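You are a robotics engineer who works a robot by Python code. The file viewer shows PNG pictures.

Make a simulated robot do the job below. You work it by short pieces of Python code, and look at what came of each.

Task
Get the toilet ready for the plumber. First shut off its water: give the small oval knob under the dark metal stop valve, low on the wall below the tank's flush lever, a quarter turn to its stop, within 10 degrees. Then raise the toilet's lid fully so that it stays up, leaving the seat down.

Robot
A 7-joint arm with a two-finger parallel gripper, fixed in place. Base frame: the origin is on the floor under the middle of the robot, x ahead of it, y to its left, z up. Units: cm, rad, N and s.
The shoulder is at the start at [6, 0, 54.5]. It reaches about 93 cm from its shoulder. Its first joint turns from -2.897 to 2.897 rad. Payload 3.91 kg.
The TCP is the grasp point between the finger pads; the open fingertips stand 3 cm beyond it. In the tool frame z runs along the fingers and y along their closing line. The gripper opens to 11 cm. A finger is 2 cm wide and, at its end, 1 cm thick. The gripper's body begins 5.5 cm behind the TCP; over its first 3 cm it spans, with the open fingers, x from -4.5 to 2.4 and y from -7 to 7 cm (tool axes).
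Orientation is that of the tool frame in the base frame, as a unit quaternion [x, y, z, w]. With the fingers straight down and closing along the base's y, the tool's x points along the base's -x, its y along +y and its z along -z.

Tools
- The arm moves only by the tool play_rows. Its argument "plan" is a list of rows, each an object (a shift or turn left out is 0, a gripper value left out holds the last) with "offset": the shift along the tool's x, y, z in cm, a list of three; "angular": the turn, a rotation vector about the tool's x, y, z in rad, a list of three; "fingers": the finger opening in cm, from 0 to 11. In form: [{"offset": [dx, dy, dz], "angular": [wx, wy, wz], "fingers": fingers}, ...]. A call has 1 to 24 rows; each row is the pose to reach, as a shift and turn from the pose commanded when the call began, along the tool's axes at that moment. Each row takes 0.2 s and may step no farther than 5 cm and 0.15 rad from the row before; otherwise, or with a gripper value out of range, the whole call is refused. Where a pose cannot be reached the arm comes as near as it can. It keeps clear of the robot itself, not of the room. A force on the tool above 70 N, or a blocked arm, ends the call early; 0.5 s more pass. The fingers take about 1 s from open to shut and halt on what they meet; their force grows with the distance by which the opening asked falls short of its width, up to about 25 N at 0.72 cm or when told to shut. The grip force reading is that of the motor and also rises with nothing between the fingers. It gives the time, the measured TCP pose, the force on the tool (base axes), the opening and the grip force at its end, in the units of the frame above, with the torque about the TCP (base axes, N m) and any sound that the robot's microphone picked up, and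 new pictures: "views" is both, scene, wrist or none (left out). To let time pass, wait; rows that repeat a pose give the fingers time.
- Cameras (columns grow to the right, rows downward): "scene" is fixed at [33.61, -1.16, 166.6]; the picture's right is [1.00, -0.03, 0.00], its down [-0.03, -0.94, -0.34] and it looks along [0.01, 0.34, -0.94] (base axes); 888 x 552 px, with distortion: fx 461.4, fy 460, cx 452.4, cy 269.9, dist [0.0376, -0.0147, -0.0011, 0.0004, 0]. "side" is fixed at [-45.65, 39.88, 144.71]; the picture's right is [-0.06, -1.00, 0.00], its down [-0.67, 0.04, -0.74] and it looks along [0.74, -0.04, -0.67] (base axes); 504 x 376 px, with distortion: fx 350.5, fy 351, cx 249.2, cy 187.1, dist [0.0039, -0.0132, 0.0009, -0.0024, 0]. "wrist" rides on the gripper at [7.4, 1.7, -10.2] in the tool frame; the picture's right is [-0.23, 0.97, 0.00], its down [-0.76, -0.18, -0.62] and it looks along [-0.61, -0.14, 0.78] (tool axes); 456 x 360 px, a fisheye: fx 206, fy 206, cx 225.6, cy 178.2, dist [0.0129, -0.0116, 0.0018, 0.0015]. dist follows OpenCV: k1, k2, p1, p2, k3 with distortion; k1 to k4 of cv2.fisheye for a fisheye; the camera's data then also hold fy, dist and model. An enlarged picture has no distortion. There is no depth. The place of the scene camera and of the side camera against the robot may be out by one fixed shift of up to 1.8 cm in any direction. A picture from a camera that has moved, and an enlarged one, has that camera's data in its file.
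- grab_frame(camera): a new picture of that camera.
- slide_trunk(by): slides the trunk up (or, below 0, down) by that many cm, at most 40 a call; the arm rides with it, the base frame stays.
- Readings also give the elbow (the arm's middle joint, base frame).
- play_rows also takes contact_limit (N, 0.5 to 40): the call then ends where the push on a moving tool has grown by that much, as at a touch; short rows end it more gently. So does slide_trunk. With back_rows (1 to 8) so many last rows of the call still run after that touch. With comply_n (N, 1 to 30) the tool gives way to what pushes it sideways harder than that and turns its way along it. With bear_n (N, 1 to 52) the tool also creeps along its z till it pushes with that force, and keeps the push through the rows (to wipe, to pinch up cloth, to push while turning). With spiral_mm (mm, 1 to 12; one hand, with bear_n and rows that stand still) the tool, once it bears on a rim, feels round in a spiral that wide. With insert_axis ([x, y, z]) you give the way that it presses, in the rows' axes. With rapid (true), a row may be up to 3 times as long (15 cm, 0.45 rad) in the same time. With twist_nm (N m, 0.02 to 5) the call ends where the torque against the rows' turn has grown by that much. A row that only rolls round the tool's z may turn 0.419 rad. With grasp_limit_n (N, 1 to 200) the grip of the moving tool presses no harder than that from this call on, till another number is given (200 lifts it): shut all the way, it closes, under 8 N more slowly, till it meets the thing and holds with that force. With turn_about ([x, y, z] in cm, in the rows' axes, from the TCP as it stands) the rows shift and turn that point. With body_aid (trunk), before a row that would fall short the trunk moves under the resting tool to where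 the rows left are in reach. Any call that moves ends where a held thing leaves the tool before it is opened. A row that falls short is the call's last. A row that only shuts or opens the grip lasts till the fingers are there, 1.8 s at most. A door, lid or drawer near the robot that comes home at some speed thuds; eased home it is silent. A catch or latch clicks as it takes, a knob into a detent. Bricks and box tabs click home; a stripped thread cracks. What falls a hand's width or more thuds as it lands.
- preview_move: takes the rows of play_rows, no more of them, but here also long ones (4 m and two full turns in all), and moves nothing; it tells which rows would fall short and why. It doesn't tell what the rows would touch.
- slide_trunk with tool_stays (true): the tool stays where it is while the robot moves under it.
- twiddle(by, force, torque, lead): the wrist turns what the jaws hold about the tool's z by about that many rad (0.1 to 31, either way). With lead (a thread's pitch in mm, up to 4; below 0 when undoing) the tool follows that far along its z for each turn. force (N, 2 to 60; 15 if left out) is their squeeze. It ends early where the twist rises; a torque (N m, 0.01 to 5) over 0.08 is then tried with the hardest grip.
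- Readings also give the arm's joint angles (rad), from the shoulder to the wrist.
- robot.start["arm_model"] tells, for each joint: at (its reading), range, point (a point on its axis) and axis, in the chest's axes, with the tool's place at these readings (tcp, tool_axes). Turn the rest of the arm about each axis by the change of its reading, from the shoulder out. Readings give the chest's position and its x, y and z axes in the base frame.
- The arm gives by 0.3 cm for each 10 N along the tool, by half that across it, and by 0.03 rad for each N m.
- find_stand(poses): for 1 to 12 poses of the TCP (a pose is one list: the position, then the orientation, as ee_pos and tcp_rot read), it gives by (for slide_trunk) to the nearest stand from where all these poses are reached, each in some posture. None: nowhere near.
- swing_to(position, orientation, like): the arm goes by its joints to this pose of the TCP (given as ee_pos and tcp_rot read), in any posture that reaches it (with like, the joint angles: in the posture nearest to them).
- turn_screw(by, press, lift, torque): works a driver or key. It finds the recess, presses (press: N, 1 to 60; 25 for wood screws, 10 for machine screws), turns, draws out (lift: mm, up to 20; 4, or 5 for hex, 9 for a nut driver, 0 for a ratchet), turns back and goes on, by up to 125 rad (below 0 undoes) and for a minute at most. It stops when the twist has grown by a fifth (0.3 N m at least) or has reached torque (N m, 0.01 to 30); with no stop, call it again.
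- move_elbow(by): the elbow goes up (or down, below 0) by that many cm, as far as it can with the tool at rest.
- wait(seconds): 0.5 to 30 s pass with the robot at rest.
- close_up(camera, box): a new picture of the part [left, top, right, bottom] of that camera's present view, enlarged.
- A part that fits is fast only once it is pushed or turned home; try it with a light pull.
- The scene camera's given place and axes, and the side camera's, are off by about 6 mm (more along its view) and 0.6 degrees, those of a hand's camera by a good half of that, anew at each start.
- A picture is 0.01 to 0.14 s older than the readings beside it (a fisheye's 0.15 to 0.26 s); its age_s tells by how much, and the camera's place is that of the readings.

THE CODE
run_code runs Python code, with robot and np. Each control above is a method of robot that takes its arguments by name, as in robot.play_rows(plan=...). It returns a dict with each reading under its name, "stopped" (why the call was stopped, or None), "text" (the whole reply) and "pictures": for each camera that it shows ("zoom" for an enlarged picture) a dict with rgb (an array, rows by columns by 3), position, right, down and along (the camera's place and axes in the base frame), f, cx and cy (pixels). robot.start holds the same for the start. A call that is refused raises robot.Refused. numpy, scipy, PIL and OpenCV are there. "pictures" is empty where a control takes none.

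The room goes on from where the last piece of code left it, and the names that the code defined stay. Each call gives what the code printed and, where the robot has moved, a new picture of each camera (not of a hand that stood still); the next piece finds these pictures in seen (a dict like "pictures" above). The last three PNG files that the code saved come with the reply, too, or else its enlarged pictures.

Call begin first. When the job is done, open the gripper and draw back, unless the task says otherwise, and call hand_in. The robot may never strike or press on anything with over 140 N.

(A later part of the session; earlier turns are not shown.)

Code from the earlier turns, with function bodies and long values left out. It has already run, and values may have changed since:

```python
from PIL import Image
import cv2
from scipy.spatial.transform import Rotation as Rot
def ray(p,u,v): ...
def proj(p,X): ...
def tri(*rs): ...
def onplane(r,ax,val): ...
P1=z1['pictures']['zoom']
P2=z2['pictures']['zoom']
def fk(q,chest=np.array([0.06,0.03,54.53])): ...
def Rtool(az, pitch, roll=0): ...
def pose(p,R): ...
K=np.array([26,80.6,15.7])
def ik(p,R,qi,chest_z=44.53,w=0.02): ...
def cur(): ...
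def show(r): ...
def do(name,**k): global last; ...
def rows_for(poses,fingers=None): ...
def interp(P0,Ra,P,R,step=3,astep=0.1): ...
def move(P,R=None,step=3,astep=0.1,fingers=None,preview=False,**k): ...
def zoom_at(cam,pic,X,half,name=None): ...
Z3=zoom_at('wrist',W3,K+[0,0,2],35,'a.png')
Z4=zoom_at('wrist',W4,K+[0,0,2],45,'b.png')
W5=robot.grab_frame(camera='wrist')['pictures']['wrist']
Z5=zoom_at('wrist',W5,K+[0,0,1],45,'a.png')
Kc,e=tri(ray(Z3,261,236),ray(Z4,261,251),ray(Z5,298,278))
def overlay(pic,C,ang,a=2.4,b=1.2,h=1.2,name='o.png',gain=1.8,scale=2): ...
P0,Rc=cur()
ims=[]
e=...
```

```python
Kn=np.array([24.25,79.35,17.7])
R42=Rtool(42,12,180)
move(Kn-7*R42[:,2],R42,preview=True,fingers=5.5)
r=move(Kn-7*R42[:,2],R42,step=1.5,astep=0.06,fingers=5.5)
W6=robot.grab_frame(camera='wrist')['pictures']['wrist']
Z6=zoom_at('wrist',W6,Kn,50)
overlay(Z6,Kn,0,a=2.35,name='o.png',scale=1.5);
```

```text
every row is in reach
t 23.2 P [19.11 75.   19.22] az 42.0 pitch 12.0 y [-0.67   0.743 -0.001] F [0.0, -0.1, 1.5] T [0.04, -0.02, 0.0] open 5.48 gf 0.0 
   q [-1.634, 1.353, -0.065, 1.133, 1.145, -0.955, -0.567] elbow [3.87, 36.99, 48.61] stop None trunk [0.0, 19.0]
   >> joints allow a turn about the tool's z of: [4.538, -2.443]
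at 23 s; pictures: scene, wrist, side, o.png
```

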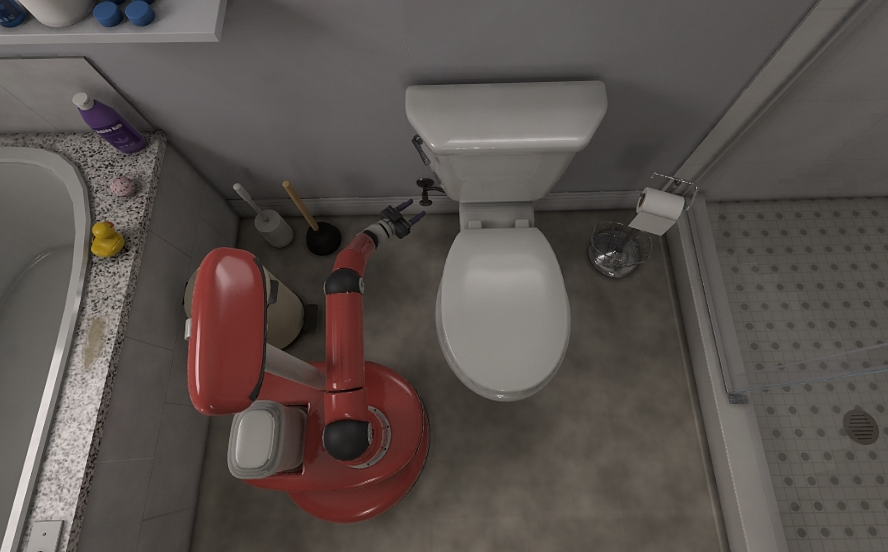

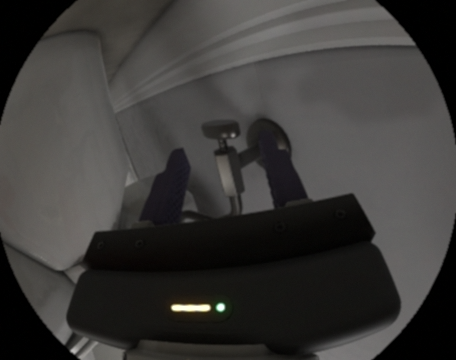

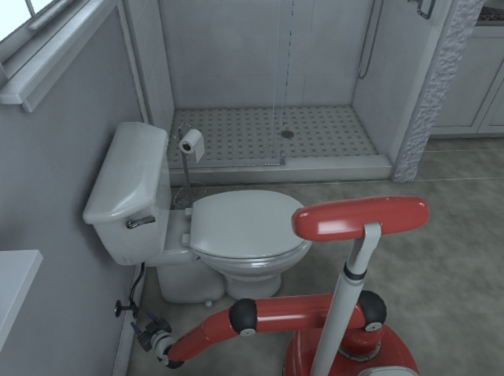

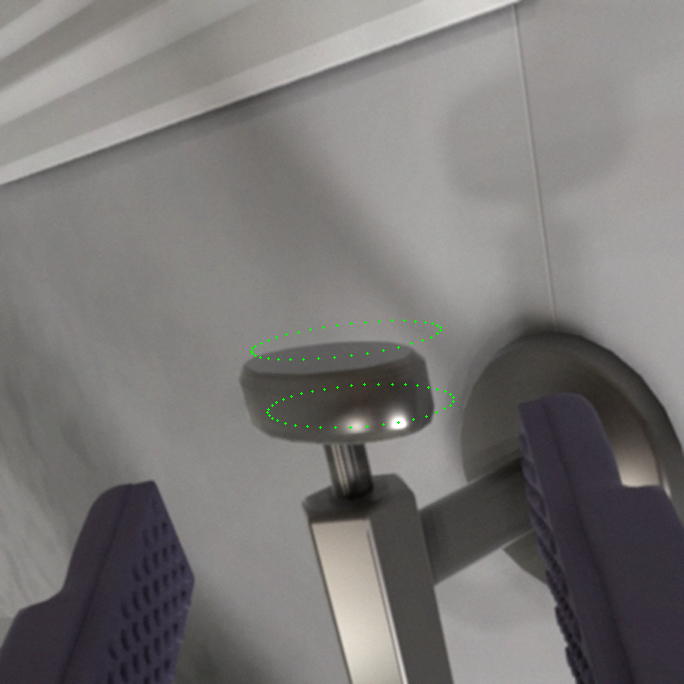

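```python
r=move(Kn-1.1*R42[:,2],R42,step=0.6,contact_limit=6)
W7=robot.grab_frame(camera='wrist')['pictures']['wrist']
Z7=zoom_at('wrist',W7,Kn,60)
overlay(Z7,Kn,0,a=2.35,name='o.png',scale=1.5);
def sc_zoom(name='s.png'):
    z=robot.close_up(camera='scene',box=[385,170,465,230])['pictures']['zoom']
    Image.fromarray(np.clip(z['rgb']*1.8,0,255).astype(np.uint8)).save(name);return z
sc_zoom();
```

```text
t 26.0 P [23.34 78.72 17.99] az 42.2 pitch 12.0 y [-0.672  0.741 -0.001] F [-0.3, 0.2, -0.6] T [-0.01, -0.03, 0.01] open 5.48 gf 0.0 
   q [-1.555, 1.484, -0.056, 0.855, 1.176, -0.86, -0.71] elbow [6.79, 37.48, 44.19] stop None trunk [0.0, 19.0]
   >> joints allow a turn about the tool's z of: [4.538, -2.269]
at 26 s; pictures: scene, wrist, side, o.png, s.png
```

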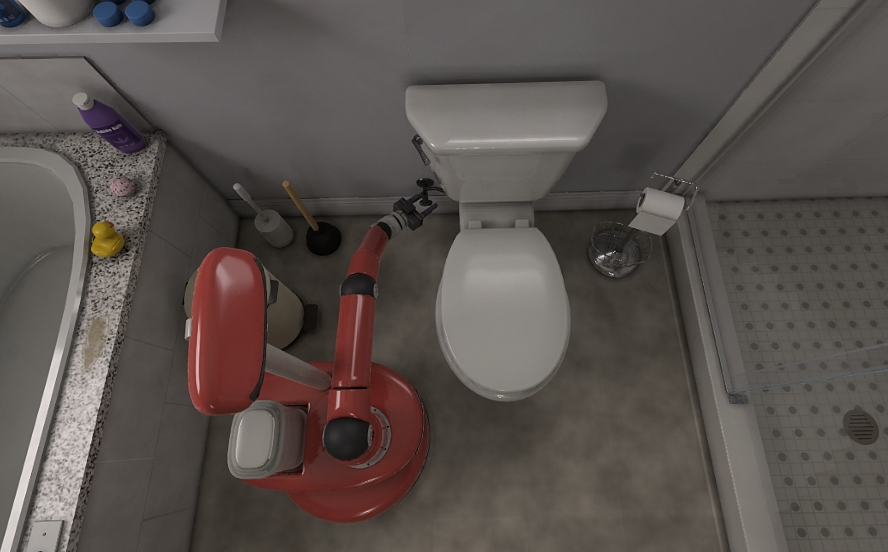

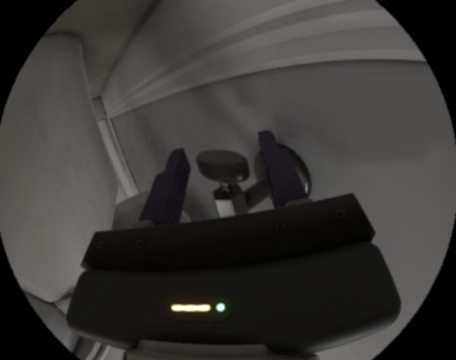

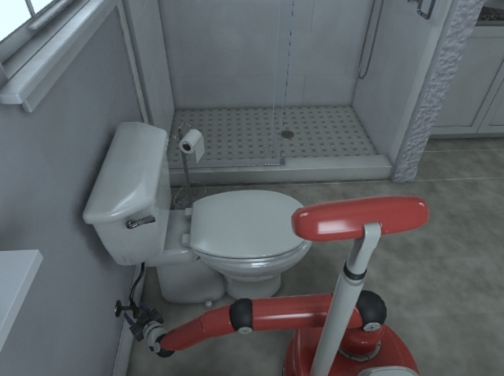

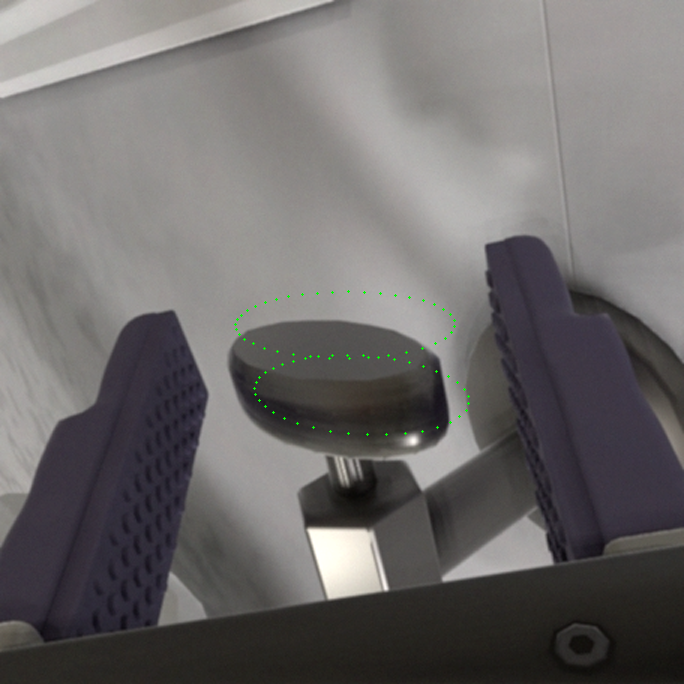

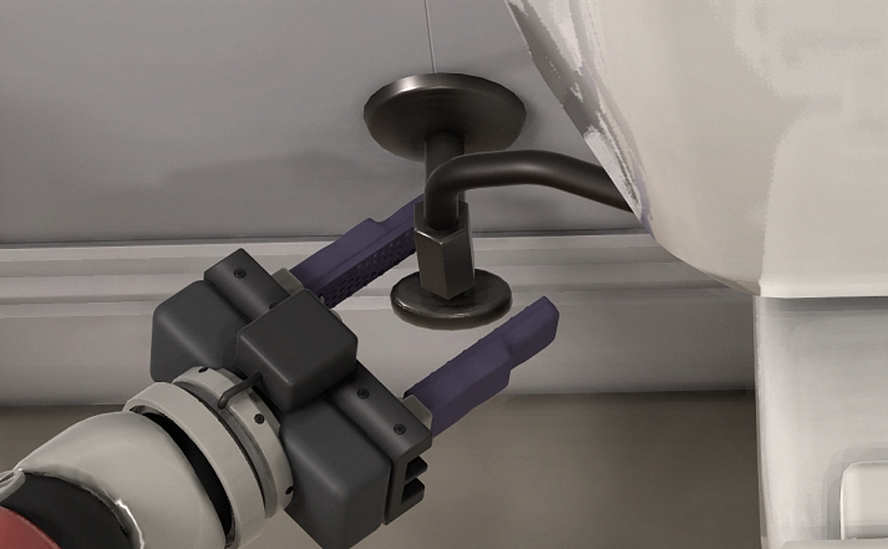

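```python
r=do('play_rows',plan=[{'fingers':0.0},{'fingers':0.0},{'fingers':0.0},{'fingers':0.0}],grasp_limit_n=12)
W8=robot.grab_frame(camera='wrist')['pictures']['wrist']
Z8=zoom_at('wrist',W8,Kn,60)
overlay(Z8,Kn,0,a=2.35,name='o.png',scale=1.5);
sc_zoom();
```

```text
t 27.9 P [23.4  78.63 17.92] az 41.8 pitch 11.8 y [-0.667  0.745 -0.   ] F [0.4, -2.4, 0.8] T [-0.01, -0.01, -0.09] open 3.62 gf 12.8 
   q [-1.555, 1.487, -0.054, 0.852, 1.18, -0.866, -0.714] elbow [6.68, 37.78, 43.7] stop None trunk [0.0, 19.0]
   >> mean force: [0.23, -1.06, 0.34]
   >> joints allow a turn about the tool's z of: [4.538, -2.269]
at 28 s; pictures: scene, wrist, side, o.png, s.png
```

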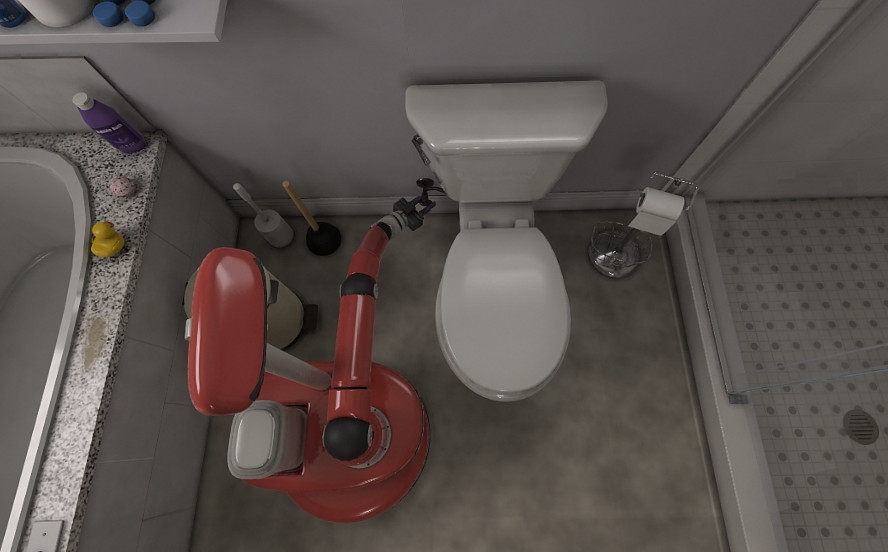

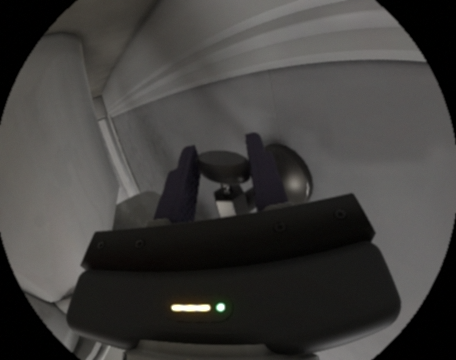

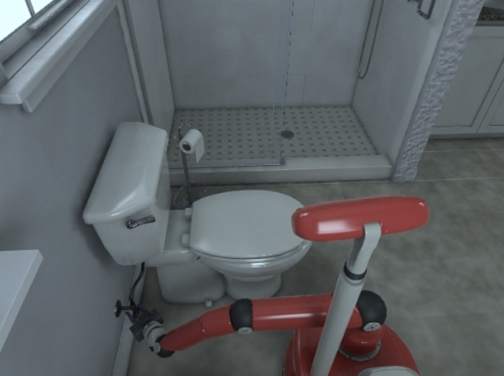

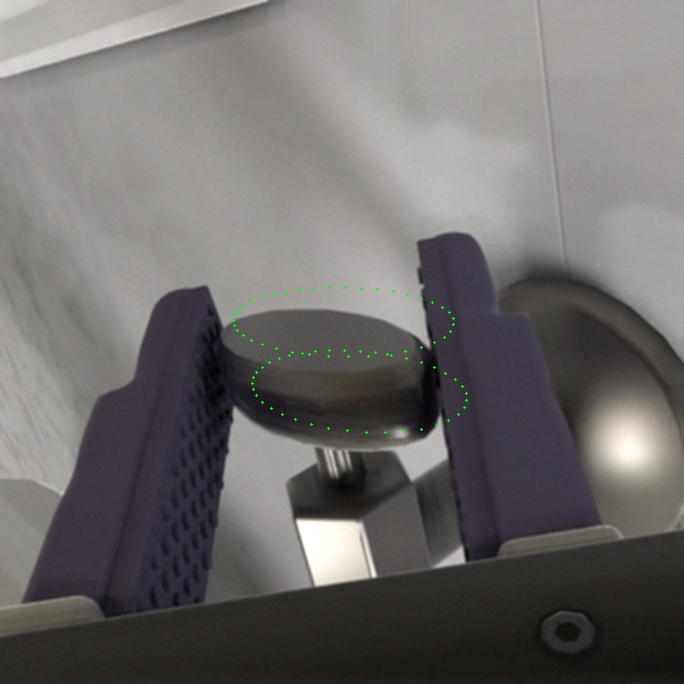

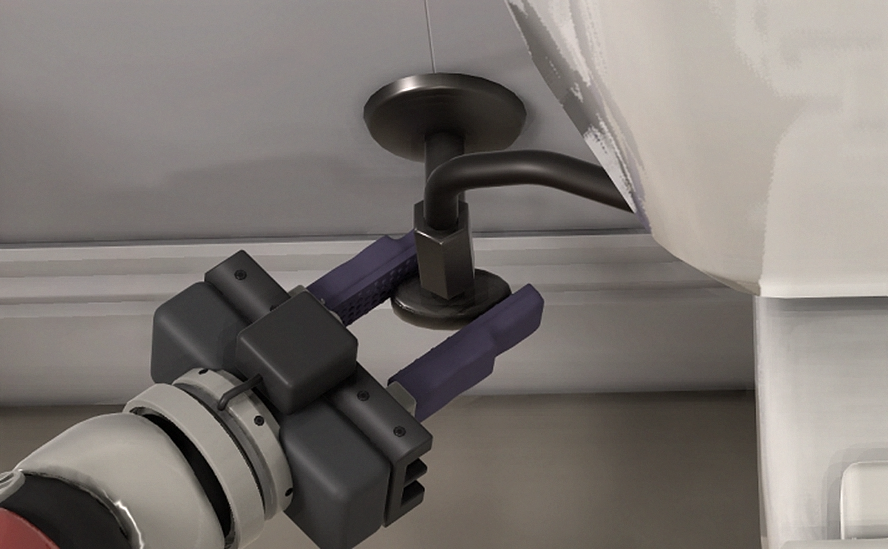

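```python
def turn(deg,pivot,stepdeg=2.0,**k):
    P0,Rc=cur();n=int(np.ceil(abs(deg)/stepdeg));ps=[]
    for i in range(1,n+1):
        Q=Rot.from_rotvec([0,0,np.radians(deg*i/n)]).as_matrix()
        ps.append((pivot+Q@(P0-pivot),Q@Rc))
    return do('play_rows',plan=rows_for(ps),**k)
piv=np.array([24.22,79.33,17.7])
r=turn(15,piv,1.5,twist_nm=0.5,grasp_limit_n=20)
def look():
    w=robot.grab_frame(camera='wrist')['pictures']['wrist']
    z=zoom_at('wrist',w,Kn,60);Image.fromarray(np.clip(z['rgb']*1.8,0,255).astype(np.uint8)).save('o.png')
    return z,sc_zoom()
Z9,S9=look()
```

```text
t 30.2 P [23.56 78.57 17.87] az 56.6 pitch 11.7 y [-0.835  0.551  0.002] F [-0.4, 2.3, 1.5] T [0.02, -0.01, -0.15] open 3.57 gf 19.7 
   q [-1.536, 1.401, -0.134, 1.077, 0.737, -0.754, -0.321] elbow [7.98, 37.8, 47.05] stop None trunk [0.0, 19.0]
   >> joints allow a turn about the tool's z of: [4.538, -2.094]
at 30 s; pictures: scene, wrist, side, o.png, s.png
```

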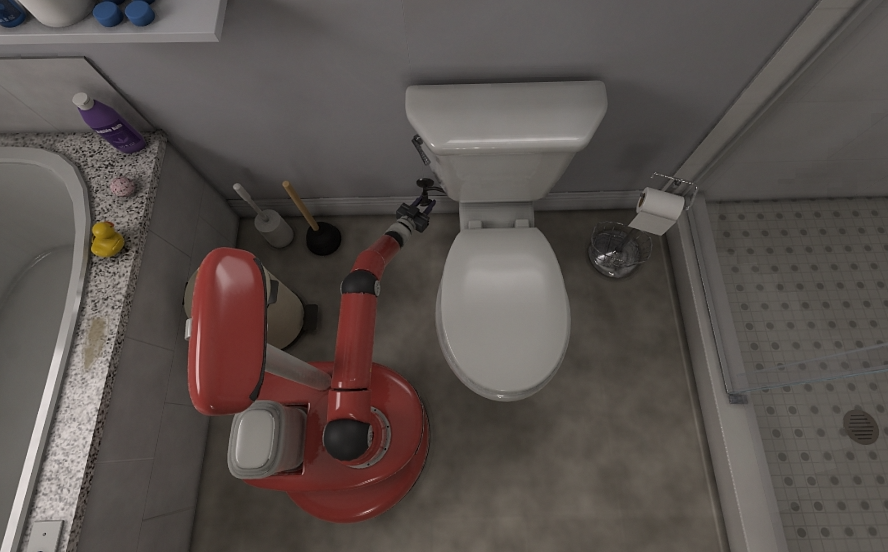

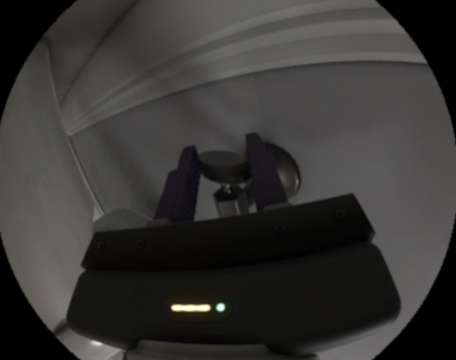

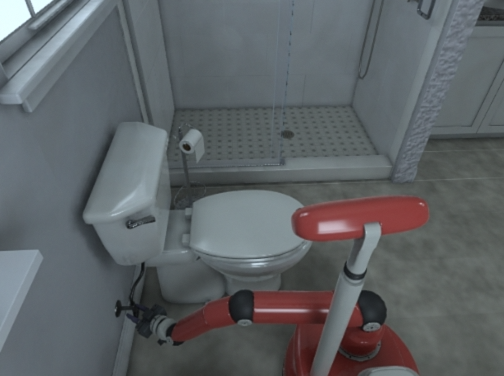

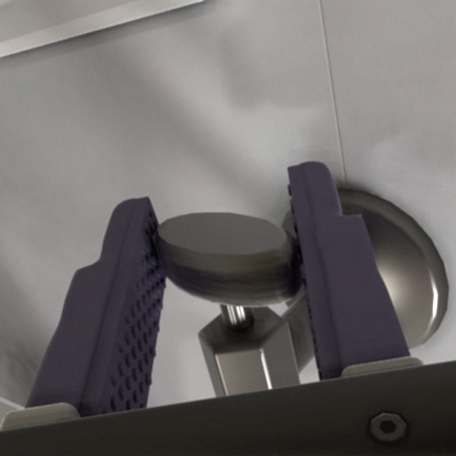

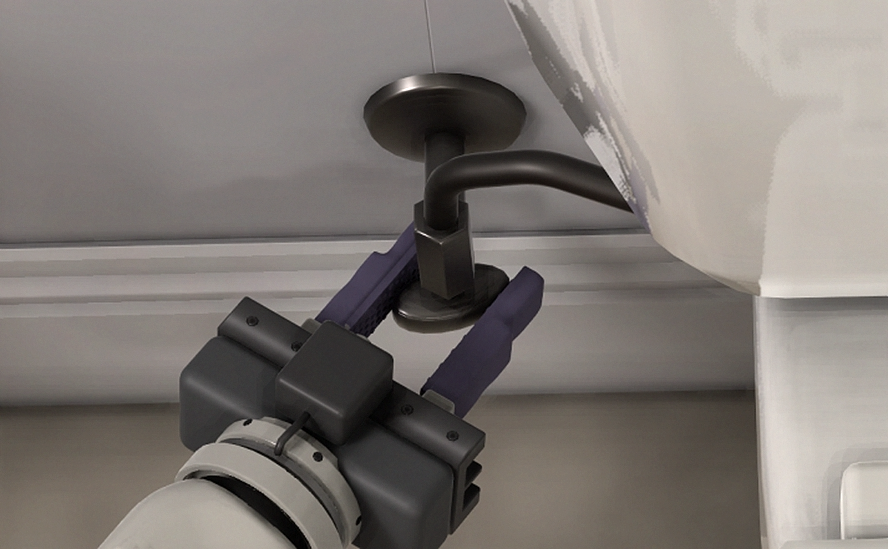

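```python
r=turn(18,piv,1.5,twist_nm=0.4)
if not r['stopped']:
    r=turn(18,piv,1.5,twist_nm=0.4)
Z10,S10=look()
```

```text
t 32.8 P [23.72 78.43 18.02] az 74.7 pitch 11.9 y [-0.965  0.264 -0.001] F [-3.8, 6.0, -0.6] T [0.04, -0.03, -0.11] open 3.57 gf 19.6 
   q [-1.421, 1.358, -0.105, 1.18, 0.101, -0.759, 0.045] elbow [12.09, 36.81, 48.6] stop None trunk [0.0, 19.0]
   >> joints allow a turn about the tool's z of: [4.712, -2.094]
t 35.5 P [23.83 78.4  17.87] az 93.0 pitch 12.1 y [-0.999 -0.052 -0.001] F [-4.2, 7.7, 0.6] T [0.01, -0.03, -0.14] open 3.61 gf 19.7 
   q [-1.302, 1.384, -0.086, 1.119, -0.485, -0.806, 0.367] elbow [16.04, 36.21, 47.96] stop None trunk [0.0, 19.0]
   >> joints allow a turn about the tool's z of: [5.061, -4.538]
at 35 s; pictures: scene, wrist, side, o.png, s.png
```

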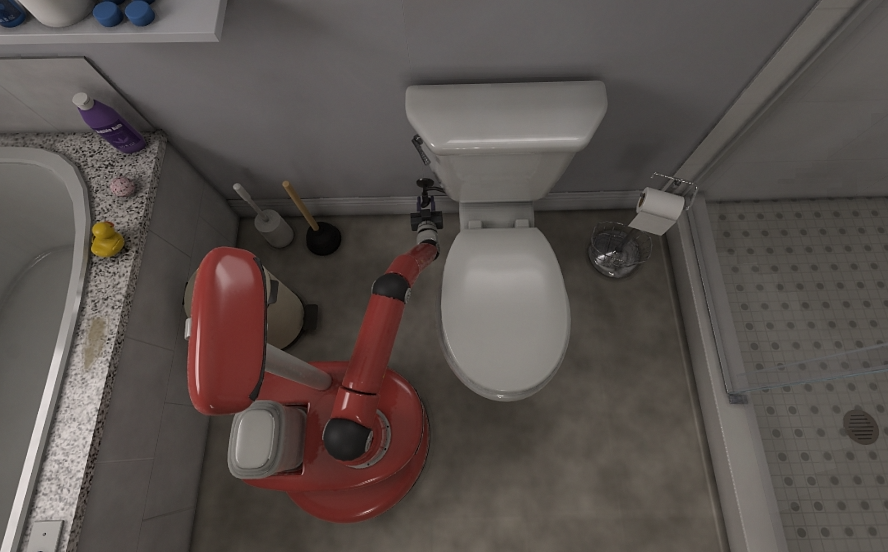

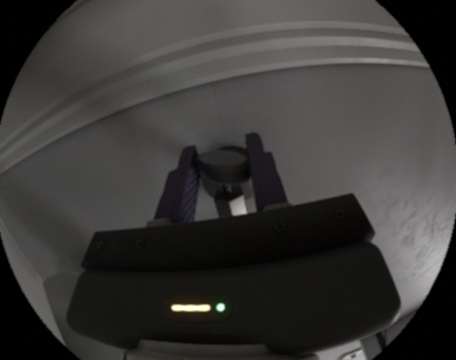

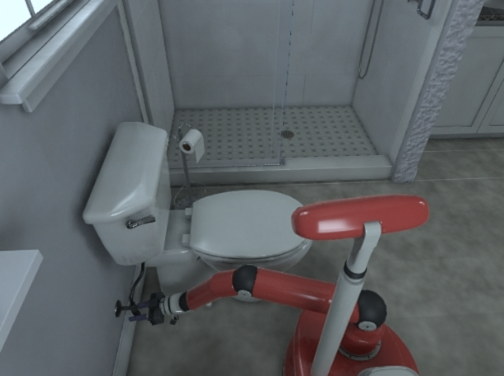

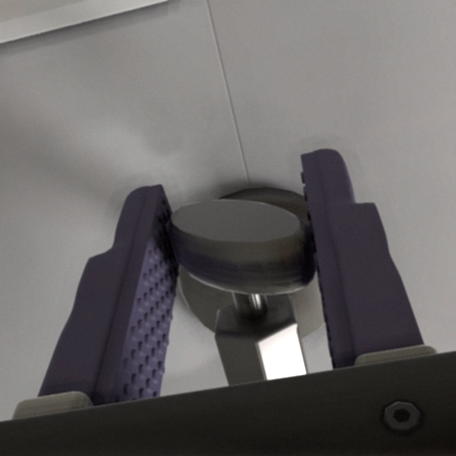

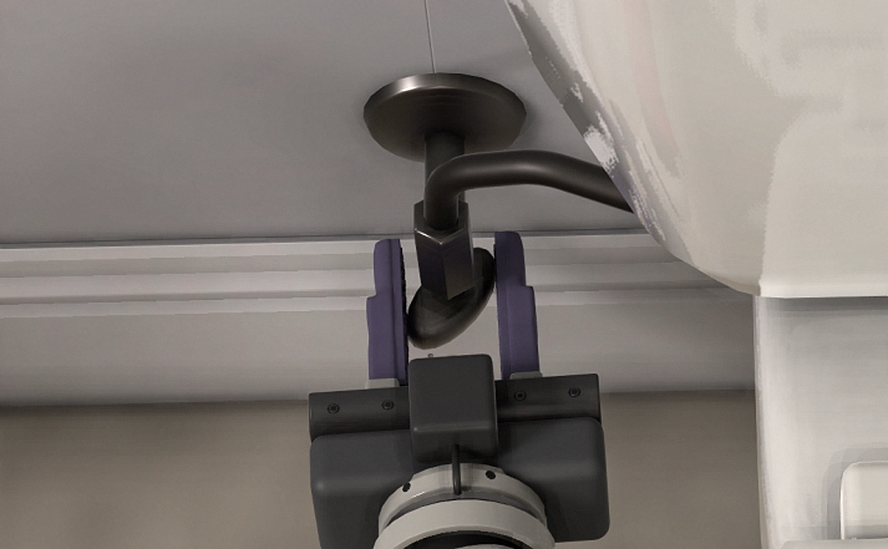

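```python
r=do('play_rows',plan=[{'fingers':5.8},{'fingers':5.8}])
R52=Rtool(53,12,180)
tgt=np.array([24.12,79.38,17.7])-1.0*R52[:,2]
r=move(tgt,R52,step=0.3,astep=0.04,contact_limit=6)
Z11,S11=look()
```

```text
t 37.0 P [23.75 78.47 17.86] az 93.1 pitch 12.0 y [-0.999 -0.053  0.001] F [0.6, 0.1, -0.4] T [0.06, -0.01, -0.05] open 5.78 gf 0.1 
   q [-1.304, 1.384, -0.084, 1.117, -0.487, -0.803, 0.367] elbow [16.04, 36.21, 47.96] stop None trunk [-0.2, 18.8]
   >> mean force: [-0.51, 0.13, 0.47]
   >> joints allow a turn about the tool's z of: [5.061, -4.538]
t 41.8 P [23.99 78.25 18.  ] az 53.3 pitch 12.3 y [-0.801  0.598  0.003] F [0.3, -0.1, -0.1] T [0.0, 0.05, 0.01] open 5.78 gf 0.0 
   q [-1.539, 1.41, -0.127, 1.051, 0.845, -0.759, -0.398] elbow [7.68, 37.23, 46.97] stop None trunk [-0.2, 18.8]
   >> joints allow a turn about the tool's z of: [4.538, -2.793]
at 42 s; pictures: scene, wrist, side, o.png, s.png
```

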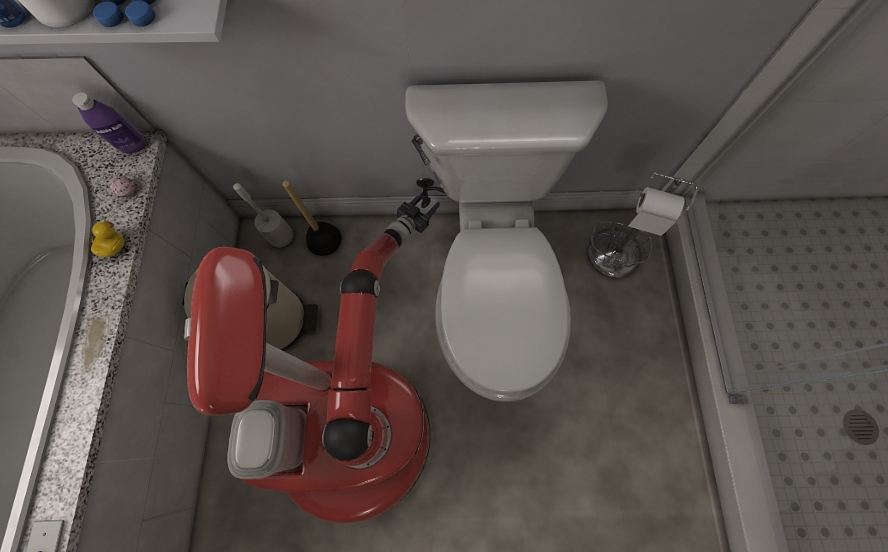

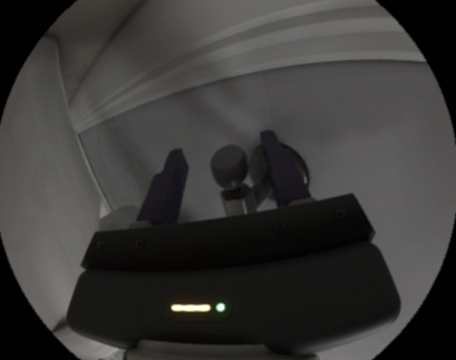

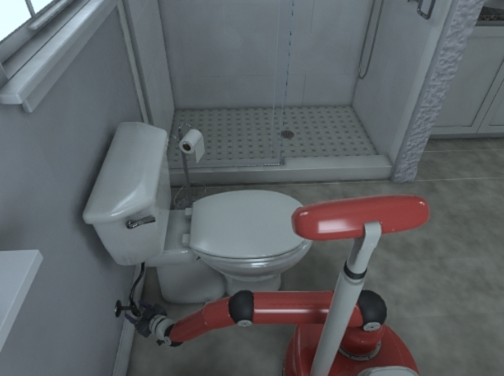

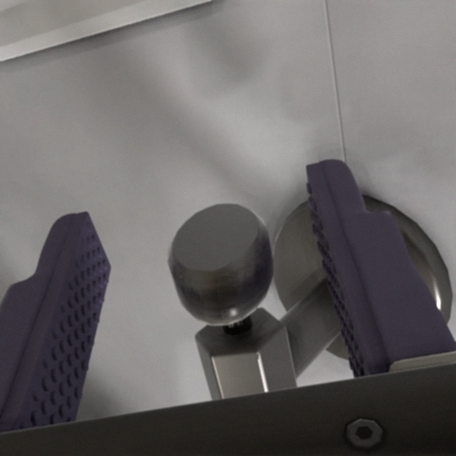

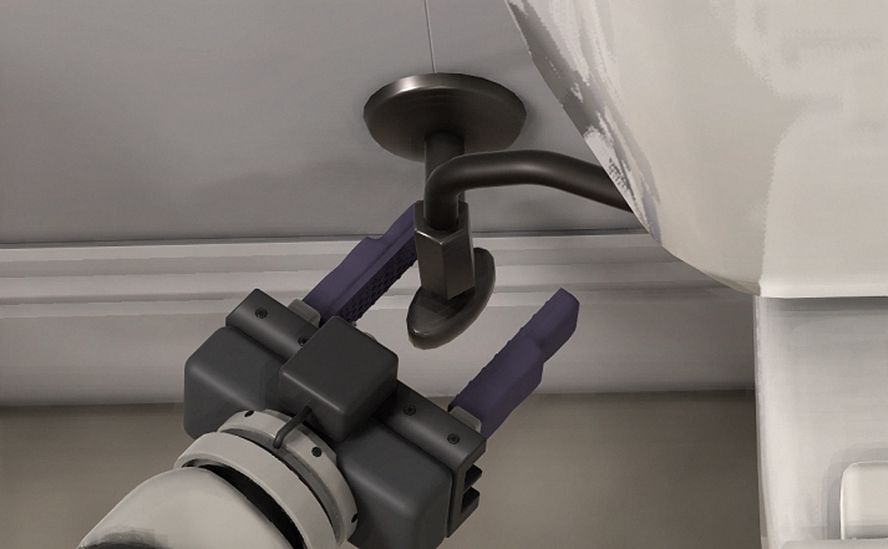

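```python
r=move(tgt,R52,step=0.2,astep=0.04,contact_limit=6)
r=do('play_rows',plan=[{'fingers':0.0}]*4,grasp_limit_n=22)
Z12,S12=look()
```

```text
t 42.9 P [23.61 78.77 17.98] az 52.7 pitch 11.8 y [-0.795  0.607  0.001] F [-0.7, 0.2, -0.9] T [-0.03, -0.02, -0.03] open 5.78 gf 0.0 
   q [-1.546, 1.428, -0.124, 1.014, 0.876, -0.763, -0.431] elbow [7.15, 37.73, 46.33] stop None trunk [-0.2, 18.8]
   >> joints allow a turn about the tool's z of: [4.538, -2.793]
t 44.6 P [23.63 78.66 17.88] az 52.7 pitch 11.6 y [-0.795  0.607  0.002] F [1.0, -2.7, 0.6] T [0.1, 0.03, 0.15] open 2.38 gf 20.1 
   q [-1.546, 1.428, -0.124, 1.018, 0.873, -0.768, -0.424] elbow [7.15, 37.73, 46.33] stop None trunk [-0.2, 18.8]
   >> mean force: [0.4, -1.28, 0.29]
   >> joints allow a turn about the tool's z of: [4.538, -2.793]
at 45 s; pictures: scene, wrist, side, o.png, s.png
```

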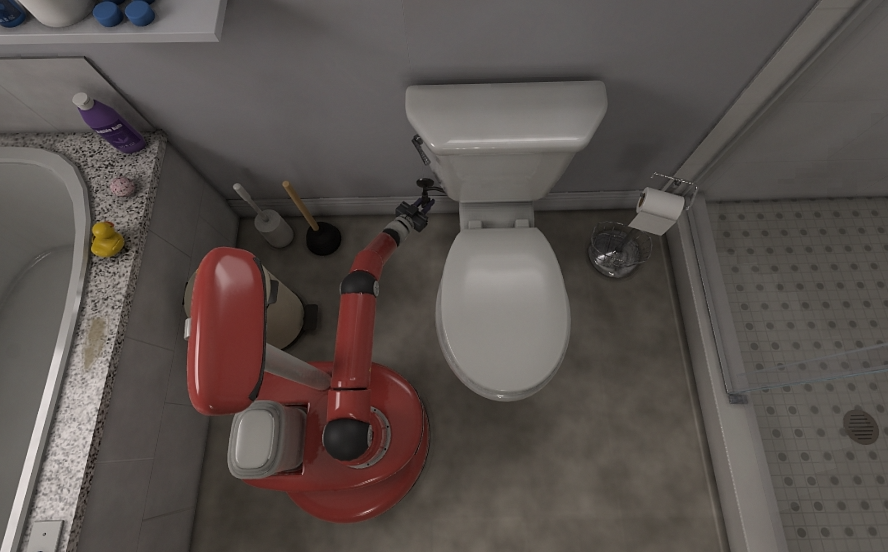

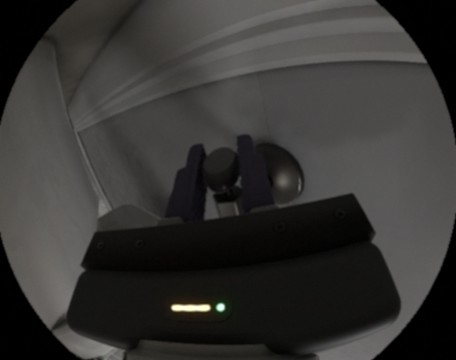

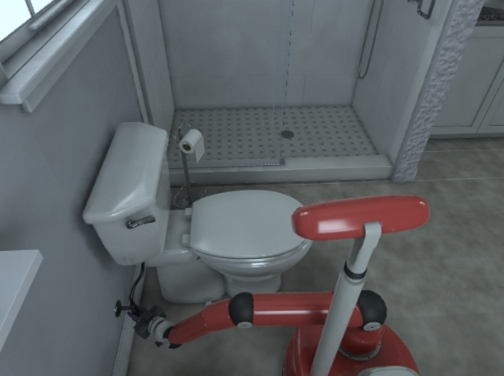

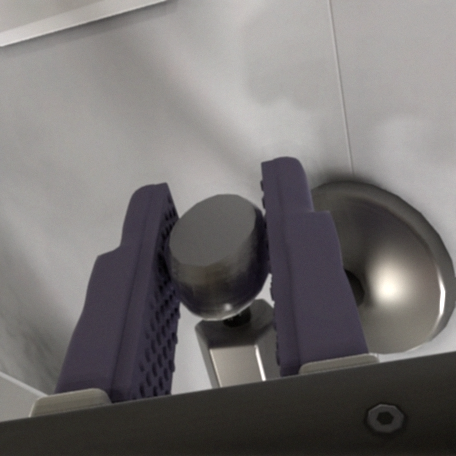

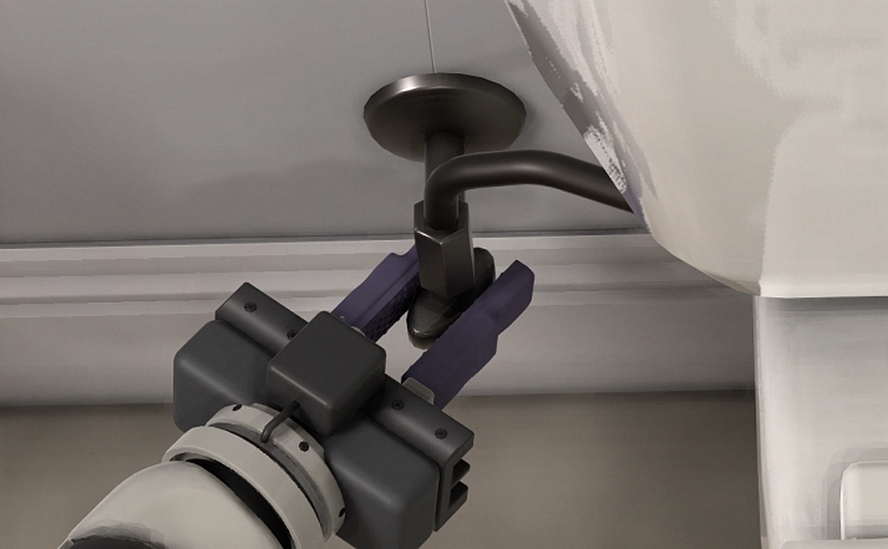

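```python
piv=np.array([23.87,79.0,17.7])
for d in (12,12,8):
    r=turn(d,piv,1.2,twist_nm=0.6)
    if r['stopped']:break
Z13,S13=look()
```

```text
t 47.4 P [23.69 78.51 17.9 ] az 64.4 pitch 11.5 y [-0.902  0.432  0.003] F [-1.0, -0.2, 0.1] T [0.03, -0.06, -0.13] open 2.38 gf 20.1 
   q [-1.496, 1.386, -0.134, 1.129, 0.461, -0.747, -0.14] elbow [9.27, 37.3, 47.81] stop None trunk [-0.2, 18.8]
   >> joints allow a turn about the tool's z of: [4.538, -1.92]
t 49.7 P [23.81 78.55 17.98] az 76.3 pitch 12.0 y [-0.971  0.238  0.005] F [-0.2, -3.8, -0.1] T [0.01, 0.0, -0.15] open 2.38 gf 19.8 
   q [-1.41, 1.367, -0.099, 1.168, 0.052, -0.756, 0.075] elbow [12.61, 37.06, 48.86] stop None trunk [-0.2, 18.8]
   >> joints allow a turn about the tool's z of: [4.712, -2.269]
t 51.4 P [23.87 78.54 17.91] az 84.5 pitch 12.1 y [-0.995  0.097  0.006] F [-2.3, -2.2, -0.1] T [0.05, -0.03, -0.02] open 2.38 gf 20.1 
   q [-1.358, 1.368, -0.096, 1.157, -0.22, -0.775, 0.229] elbow [14.16, 36.46, 48.53] stop None trunk [-0.2, 18.8]
   >> joints allow a turn about the tool's z of: [4.712, -3.316]
at 51 s; pictures: scene, wrist, side, o.png, s.png
```

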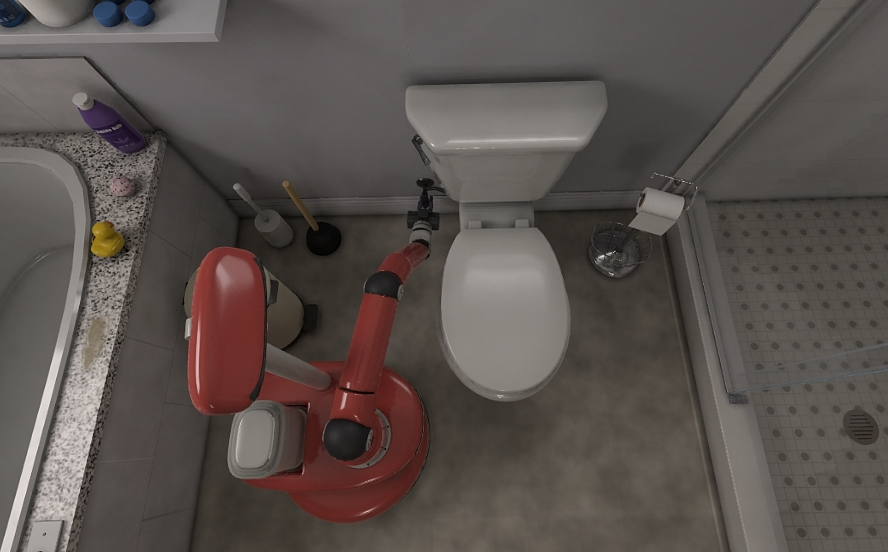

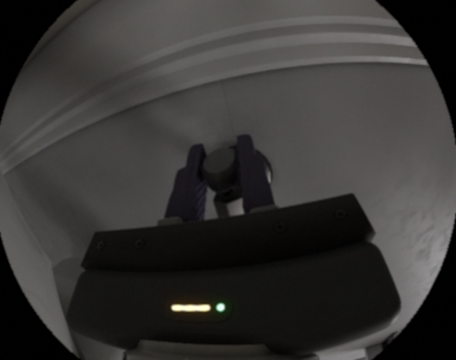

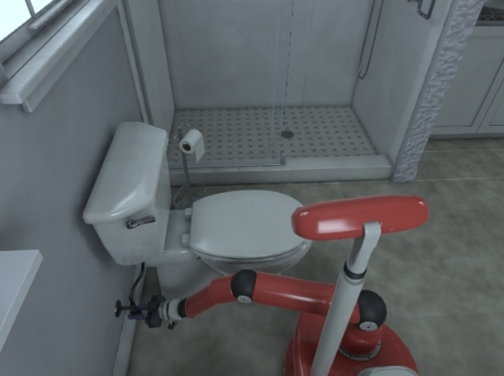

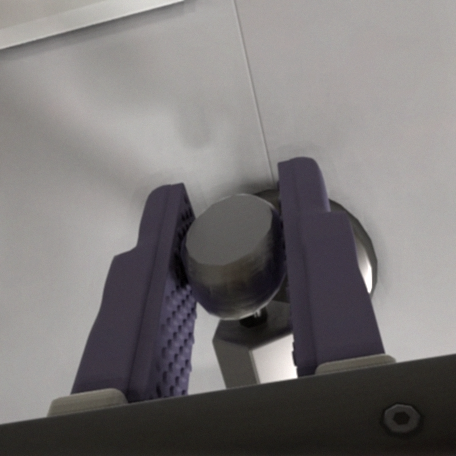

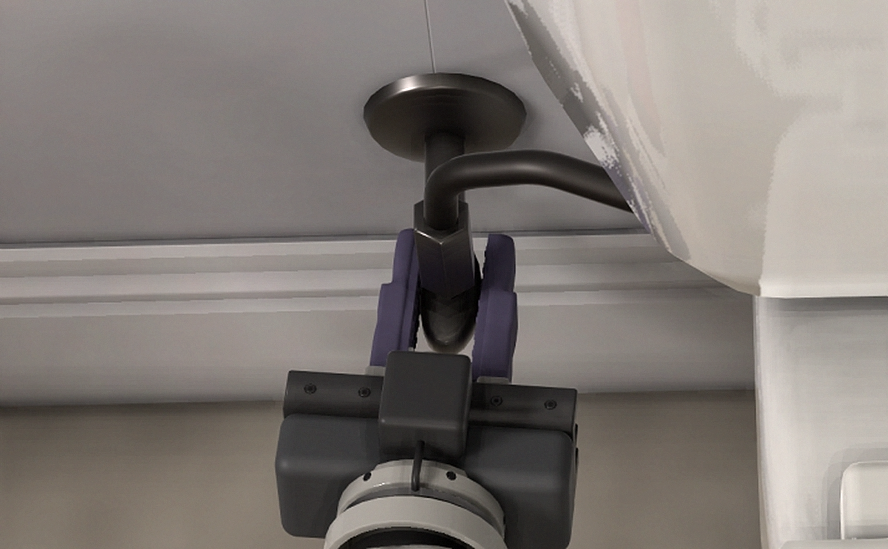

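```python
for i in range(5):
    r=turn(3,piv,0.75,twist_nm=0.4)
    if r['stopped'] or r['ft_torque'][2]<-0.3:break
Z14,S14=look()
```

```text
t 52.5 P [23.89 78.54 17.91] az 87.4 pitch 12.0 y [-0.999  0.046  0.004] F [-3.6, -1.7, -0.2] T [-0.01, -0.04, -0.12] open 2.38 gf 20.0 
   q [-1.339, 1.372, -0.091, 1.145, -0.314, -0.782, 0.278] elbow [14.94, 36.31, 48.2] stop None trunk [-0.2, 18.8]
   >> joints allow a turn about the tool's z of: [4.887, -4.538]
t 53.5 P [23.92 78.54 17.91] az 90.5 pitch 12.0 y [-1.    -0.008  0.005] F [-2.2, -3.0, 0.1] T [-0.01, 0.0, -0.14] open 2.38 gf 20.2 
   q [-1.318, 1.379, -0.087, 1.127, -0.41, -0.791, 0.33] elbow [15.73, 36.11, 48.03] stop None trunk [-0.2, 18.8]
   >> joints allow a turn about the tool's z of: [4.887, -4.538]
t 54.6 P [23.97 78.54 18.  ] az 93.4 pitch 11.8 y [-0.998 -0.058  0.002] F [-2.9, -2.9, 0.2] T [-0.04, 0.01, -0.28] open 2.37 gf 19.9 
   q [-1.3, 1.389, -0.086, 1.105, -0.503, -0.806, 0.38] elbow [16.32, 36.14, 47.57] stop None trunk [-0.2, 18.8]
   >> joints allow a turn about the tool's z of: [5.236, -4.538]
t 55.6 P [23.99 78.59 18.  ] az 96.1 pitch 12.1 y [-0.994 -0.106  0.001] F [-4.8, -2.5, -1.0] T [0.04, 0.01, -0.3] open 2.4 gf 20.1 
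   q [-1.286, 1.396, -0.087, 1.08, -0.59, -0.813, 0.436] elbow [16.84, 36.01, 47.41] stop None trunk [-0.2, 18.8]
   >> joints allow a turn about the tool's z of: [5.585, -4.538]
t 56.8 P [24.01 78.65 18.  ] az 99.1 pitch 11.9 y [-0.987 -0.158  0.   ] F [-2.7, -0.4, -0.1] T [0.03, -0.05, -0.33] open 2.42 gf 20.3 
   q [-1.272, 1.41, -0.091, 1.049, -0.675, -0.829, 0.49] elbow [17.44, 35.68, 46.7] stop None trunk [-0.2, 18.8]
   >> joints allow a turn about the tool's z of: [6.283, -4.538]
at 57 s; pictures: scene, wrist, side, o.png, s.png
```

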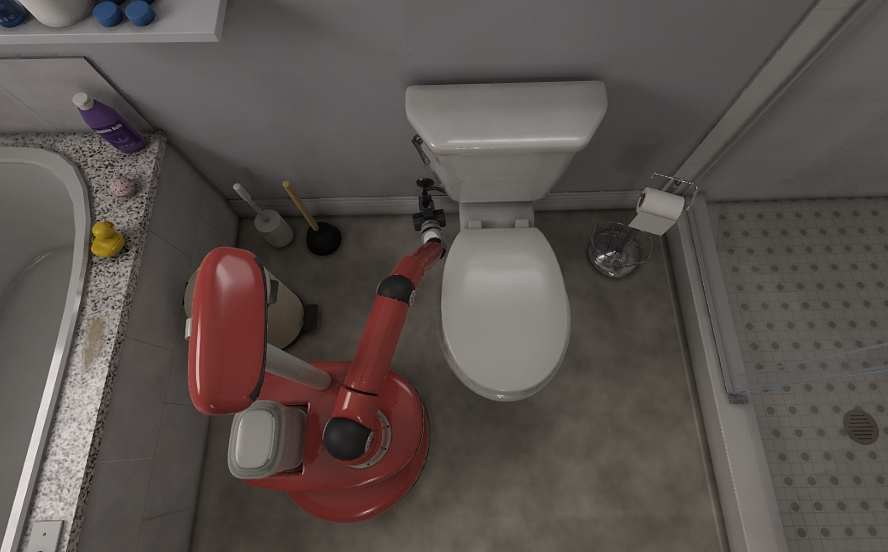

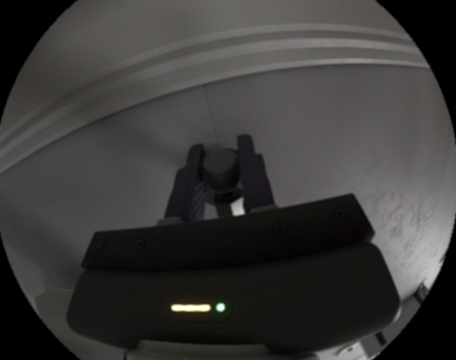

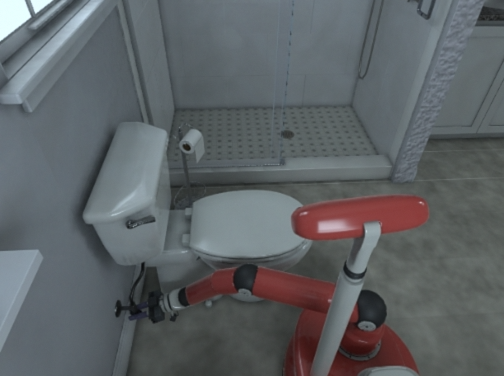

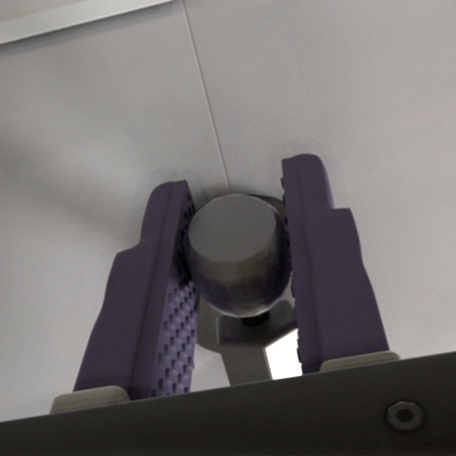

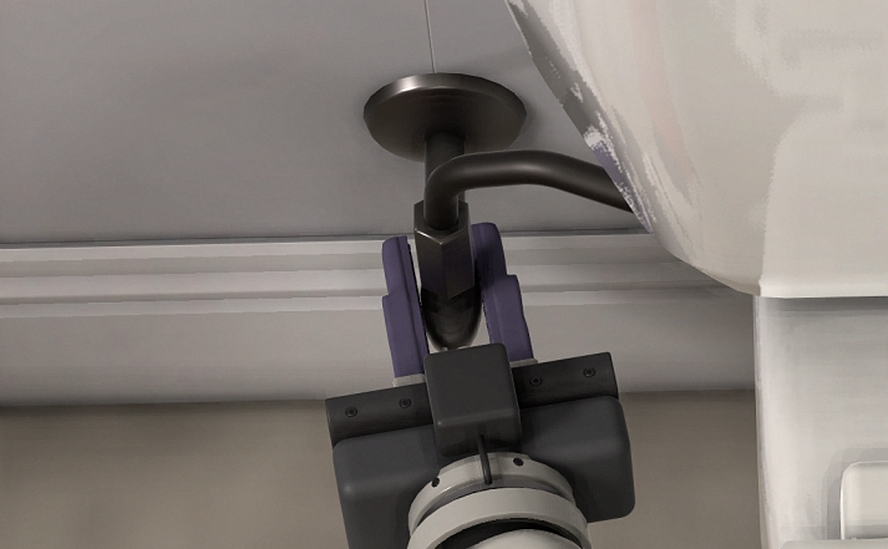

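```python
r=do('play_rows',plan=[{'fingers':6.0},{'fingers':6.0}],grasp_limit_n=200)
r=move([23.5,73.5,19.0],Rtool(85,12,180),step=0.7,astep=0.04,contact_limit=8)
w=robot.grab_frame(camera='wrist')['pictures']['wrist']
Z15=zoom_at('wrist',w,Kn,45)
C=tri(ray(Z15,228,228),ray(Z15,228,229))[0] if False else np.array([24.3,79.3,17.85])
overlay(Z15,C,90,a=2.35,name='o.png',scale=1.5)
S15=sc_zoom()
z=robot.close_up(camera='side',box=[100,280,160,330])['pictures']['zoom'];Image.fromarray(np.clip(z['rgb']*2.0,0,255).astype(np.uint8)).save('d.png')
```

```text
t 58.4 P [23.86 78.55 17.88] az 99.6 pitch 12.0 y [-0.986 -0.166  0.001] F [0.5, -0.4, 0.2] T [0.03, -0.02, -0.02] open 6.01 gf 0.0 
   q [-1.271, 1.414, -0.093, 1.042, -0.689, -0.831, 0.503] elbow [17.45, 35.93, 46.64] stop None trunk [-0.2, 18.8]
   >> mean force: [-0.41, 0.22, -0.33]
   >> joints allow a turn about the tool's z of: [6.283, -4.538]
t 60.8 P [23.55 73.43 19.07] az 85.3 pitch 11.9 y [-0.997  0.081  0.001] F [0.3, -0.4, 0.8] T [-0.02, -0.02, 0.01] open 6.01 gf 0.1 
   q [-1.332, 1.257, -0.075, 1.421, -0.239, -0.927, 0.182] elbow [14.9, 35.44, 52.71] stop None trunk [-0.2, 18.8]
   >> joints allow a turn about the tool's z of: [4.712, -2.269]
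at 61 s; pictures: scene, wrist, side, o.png, s.png, d.png
```

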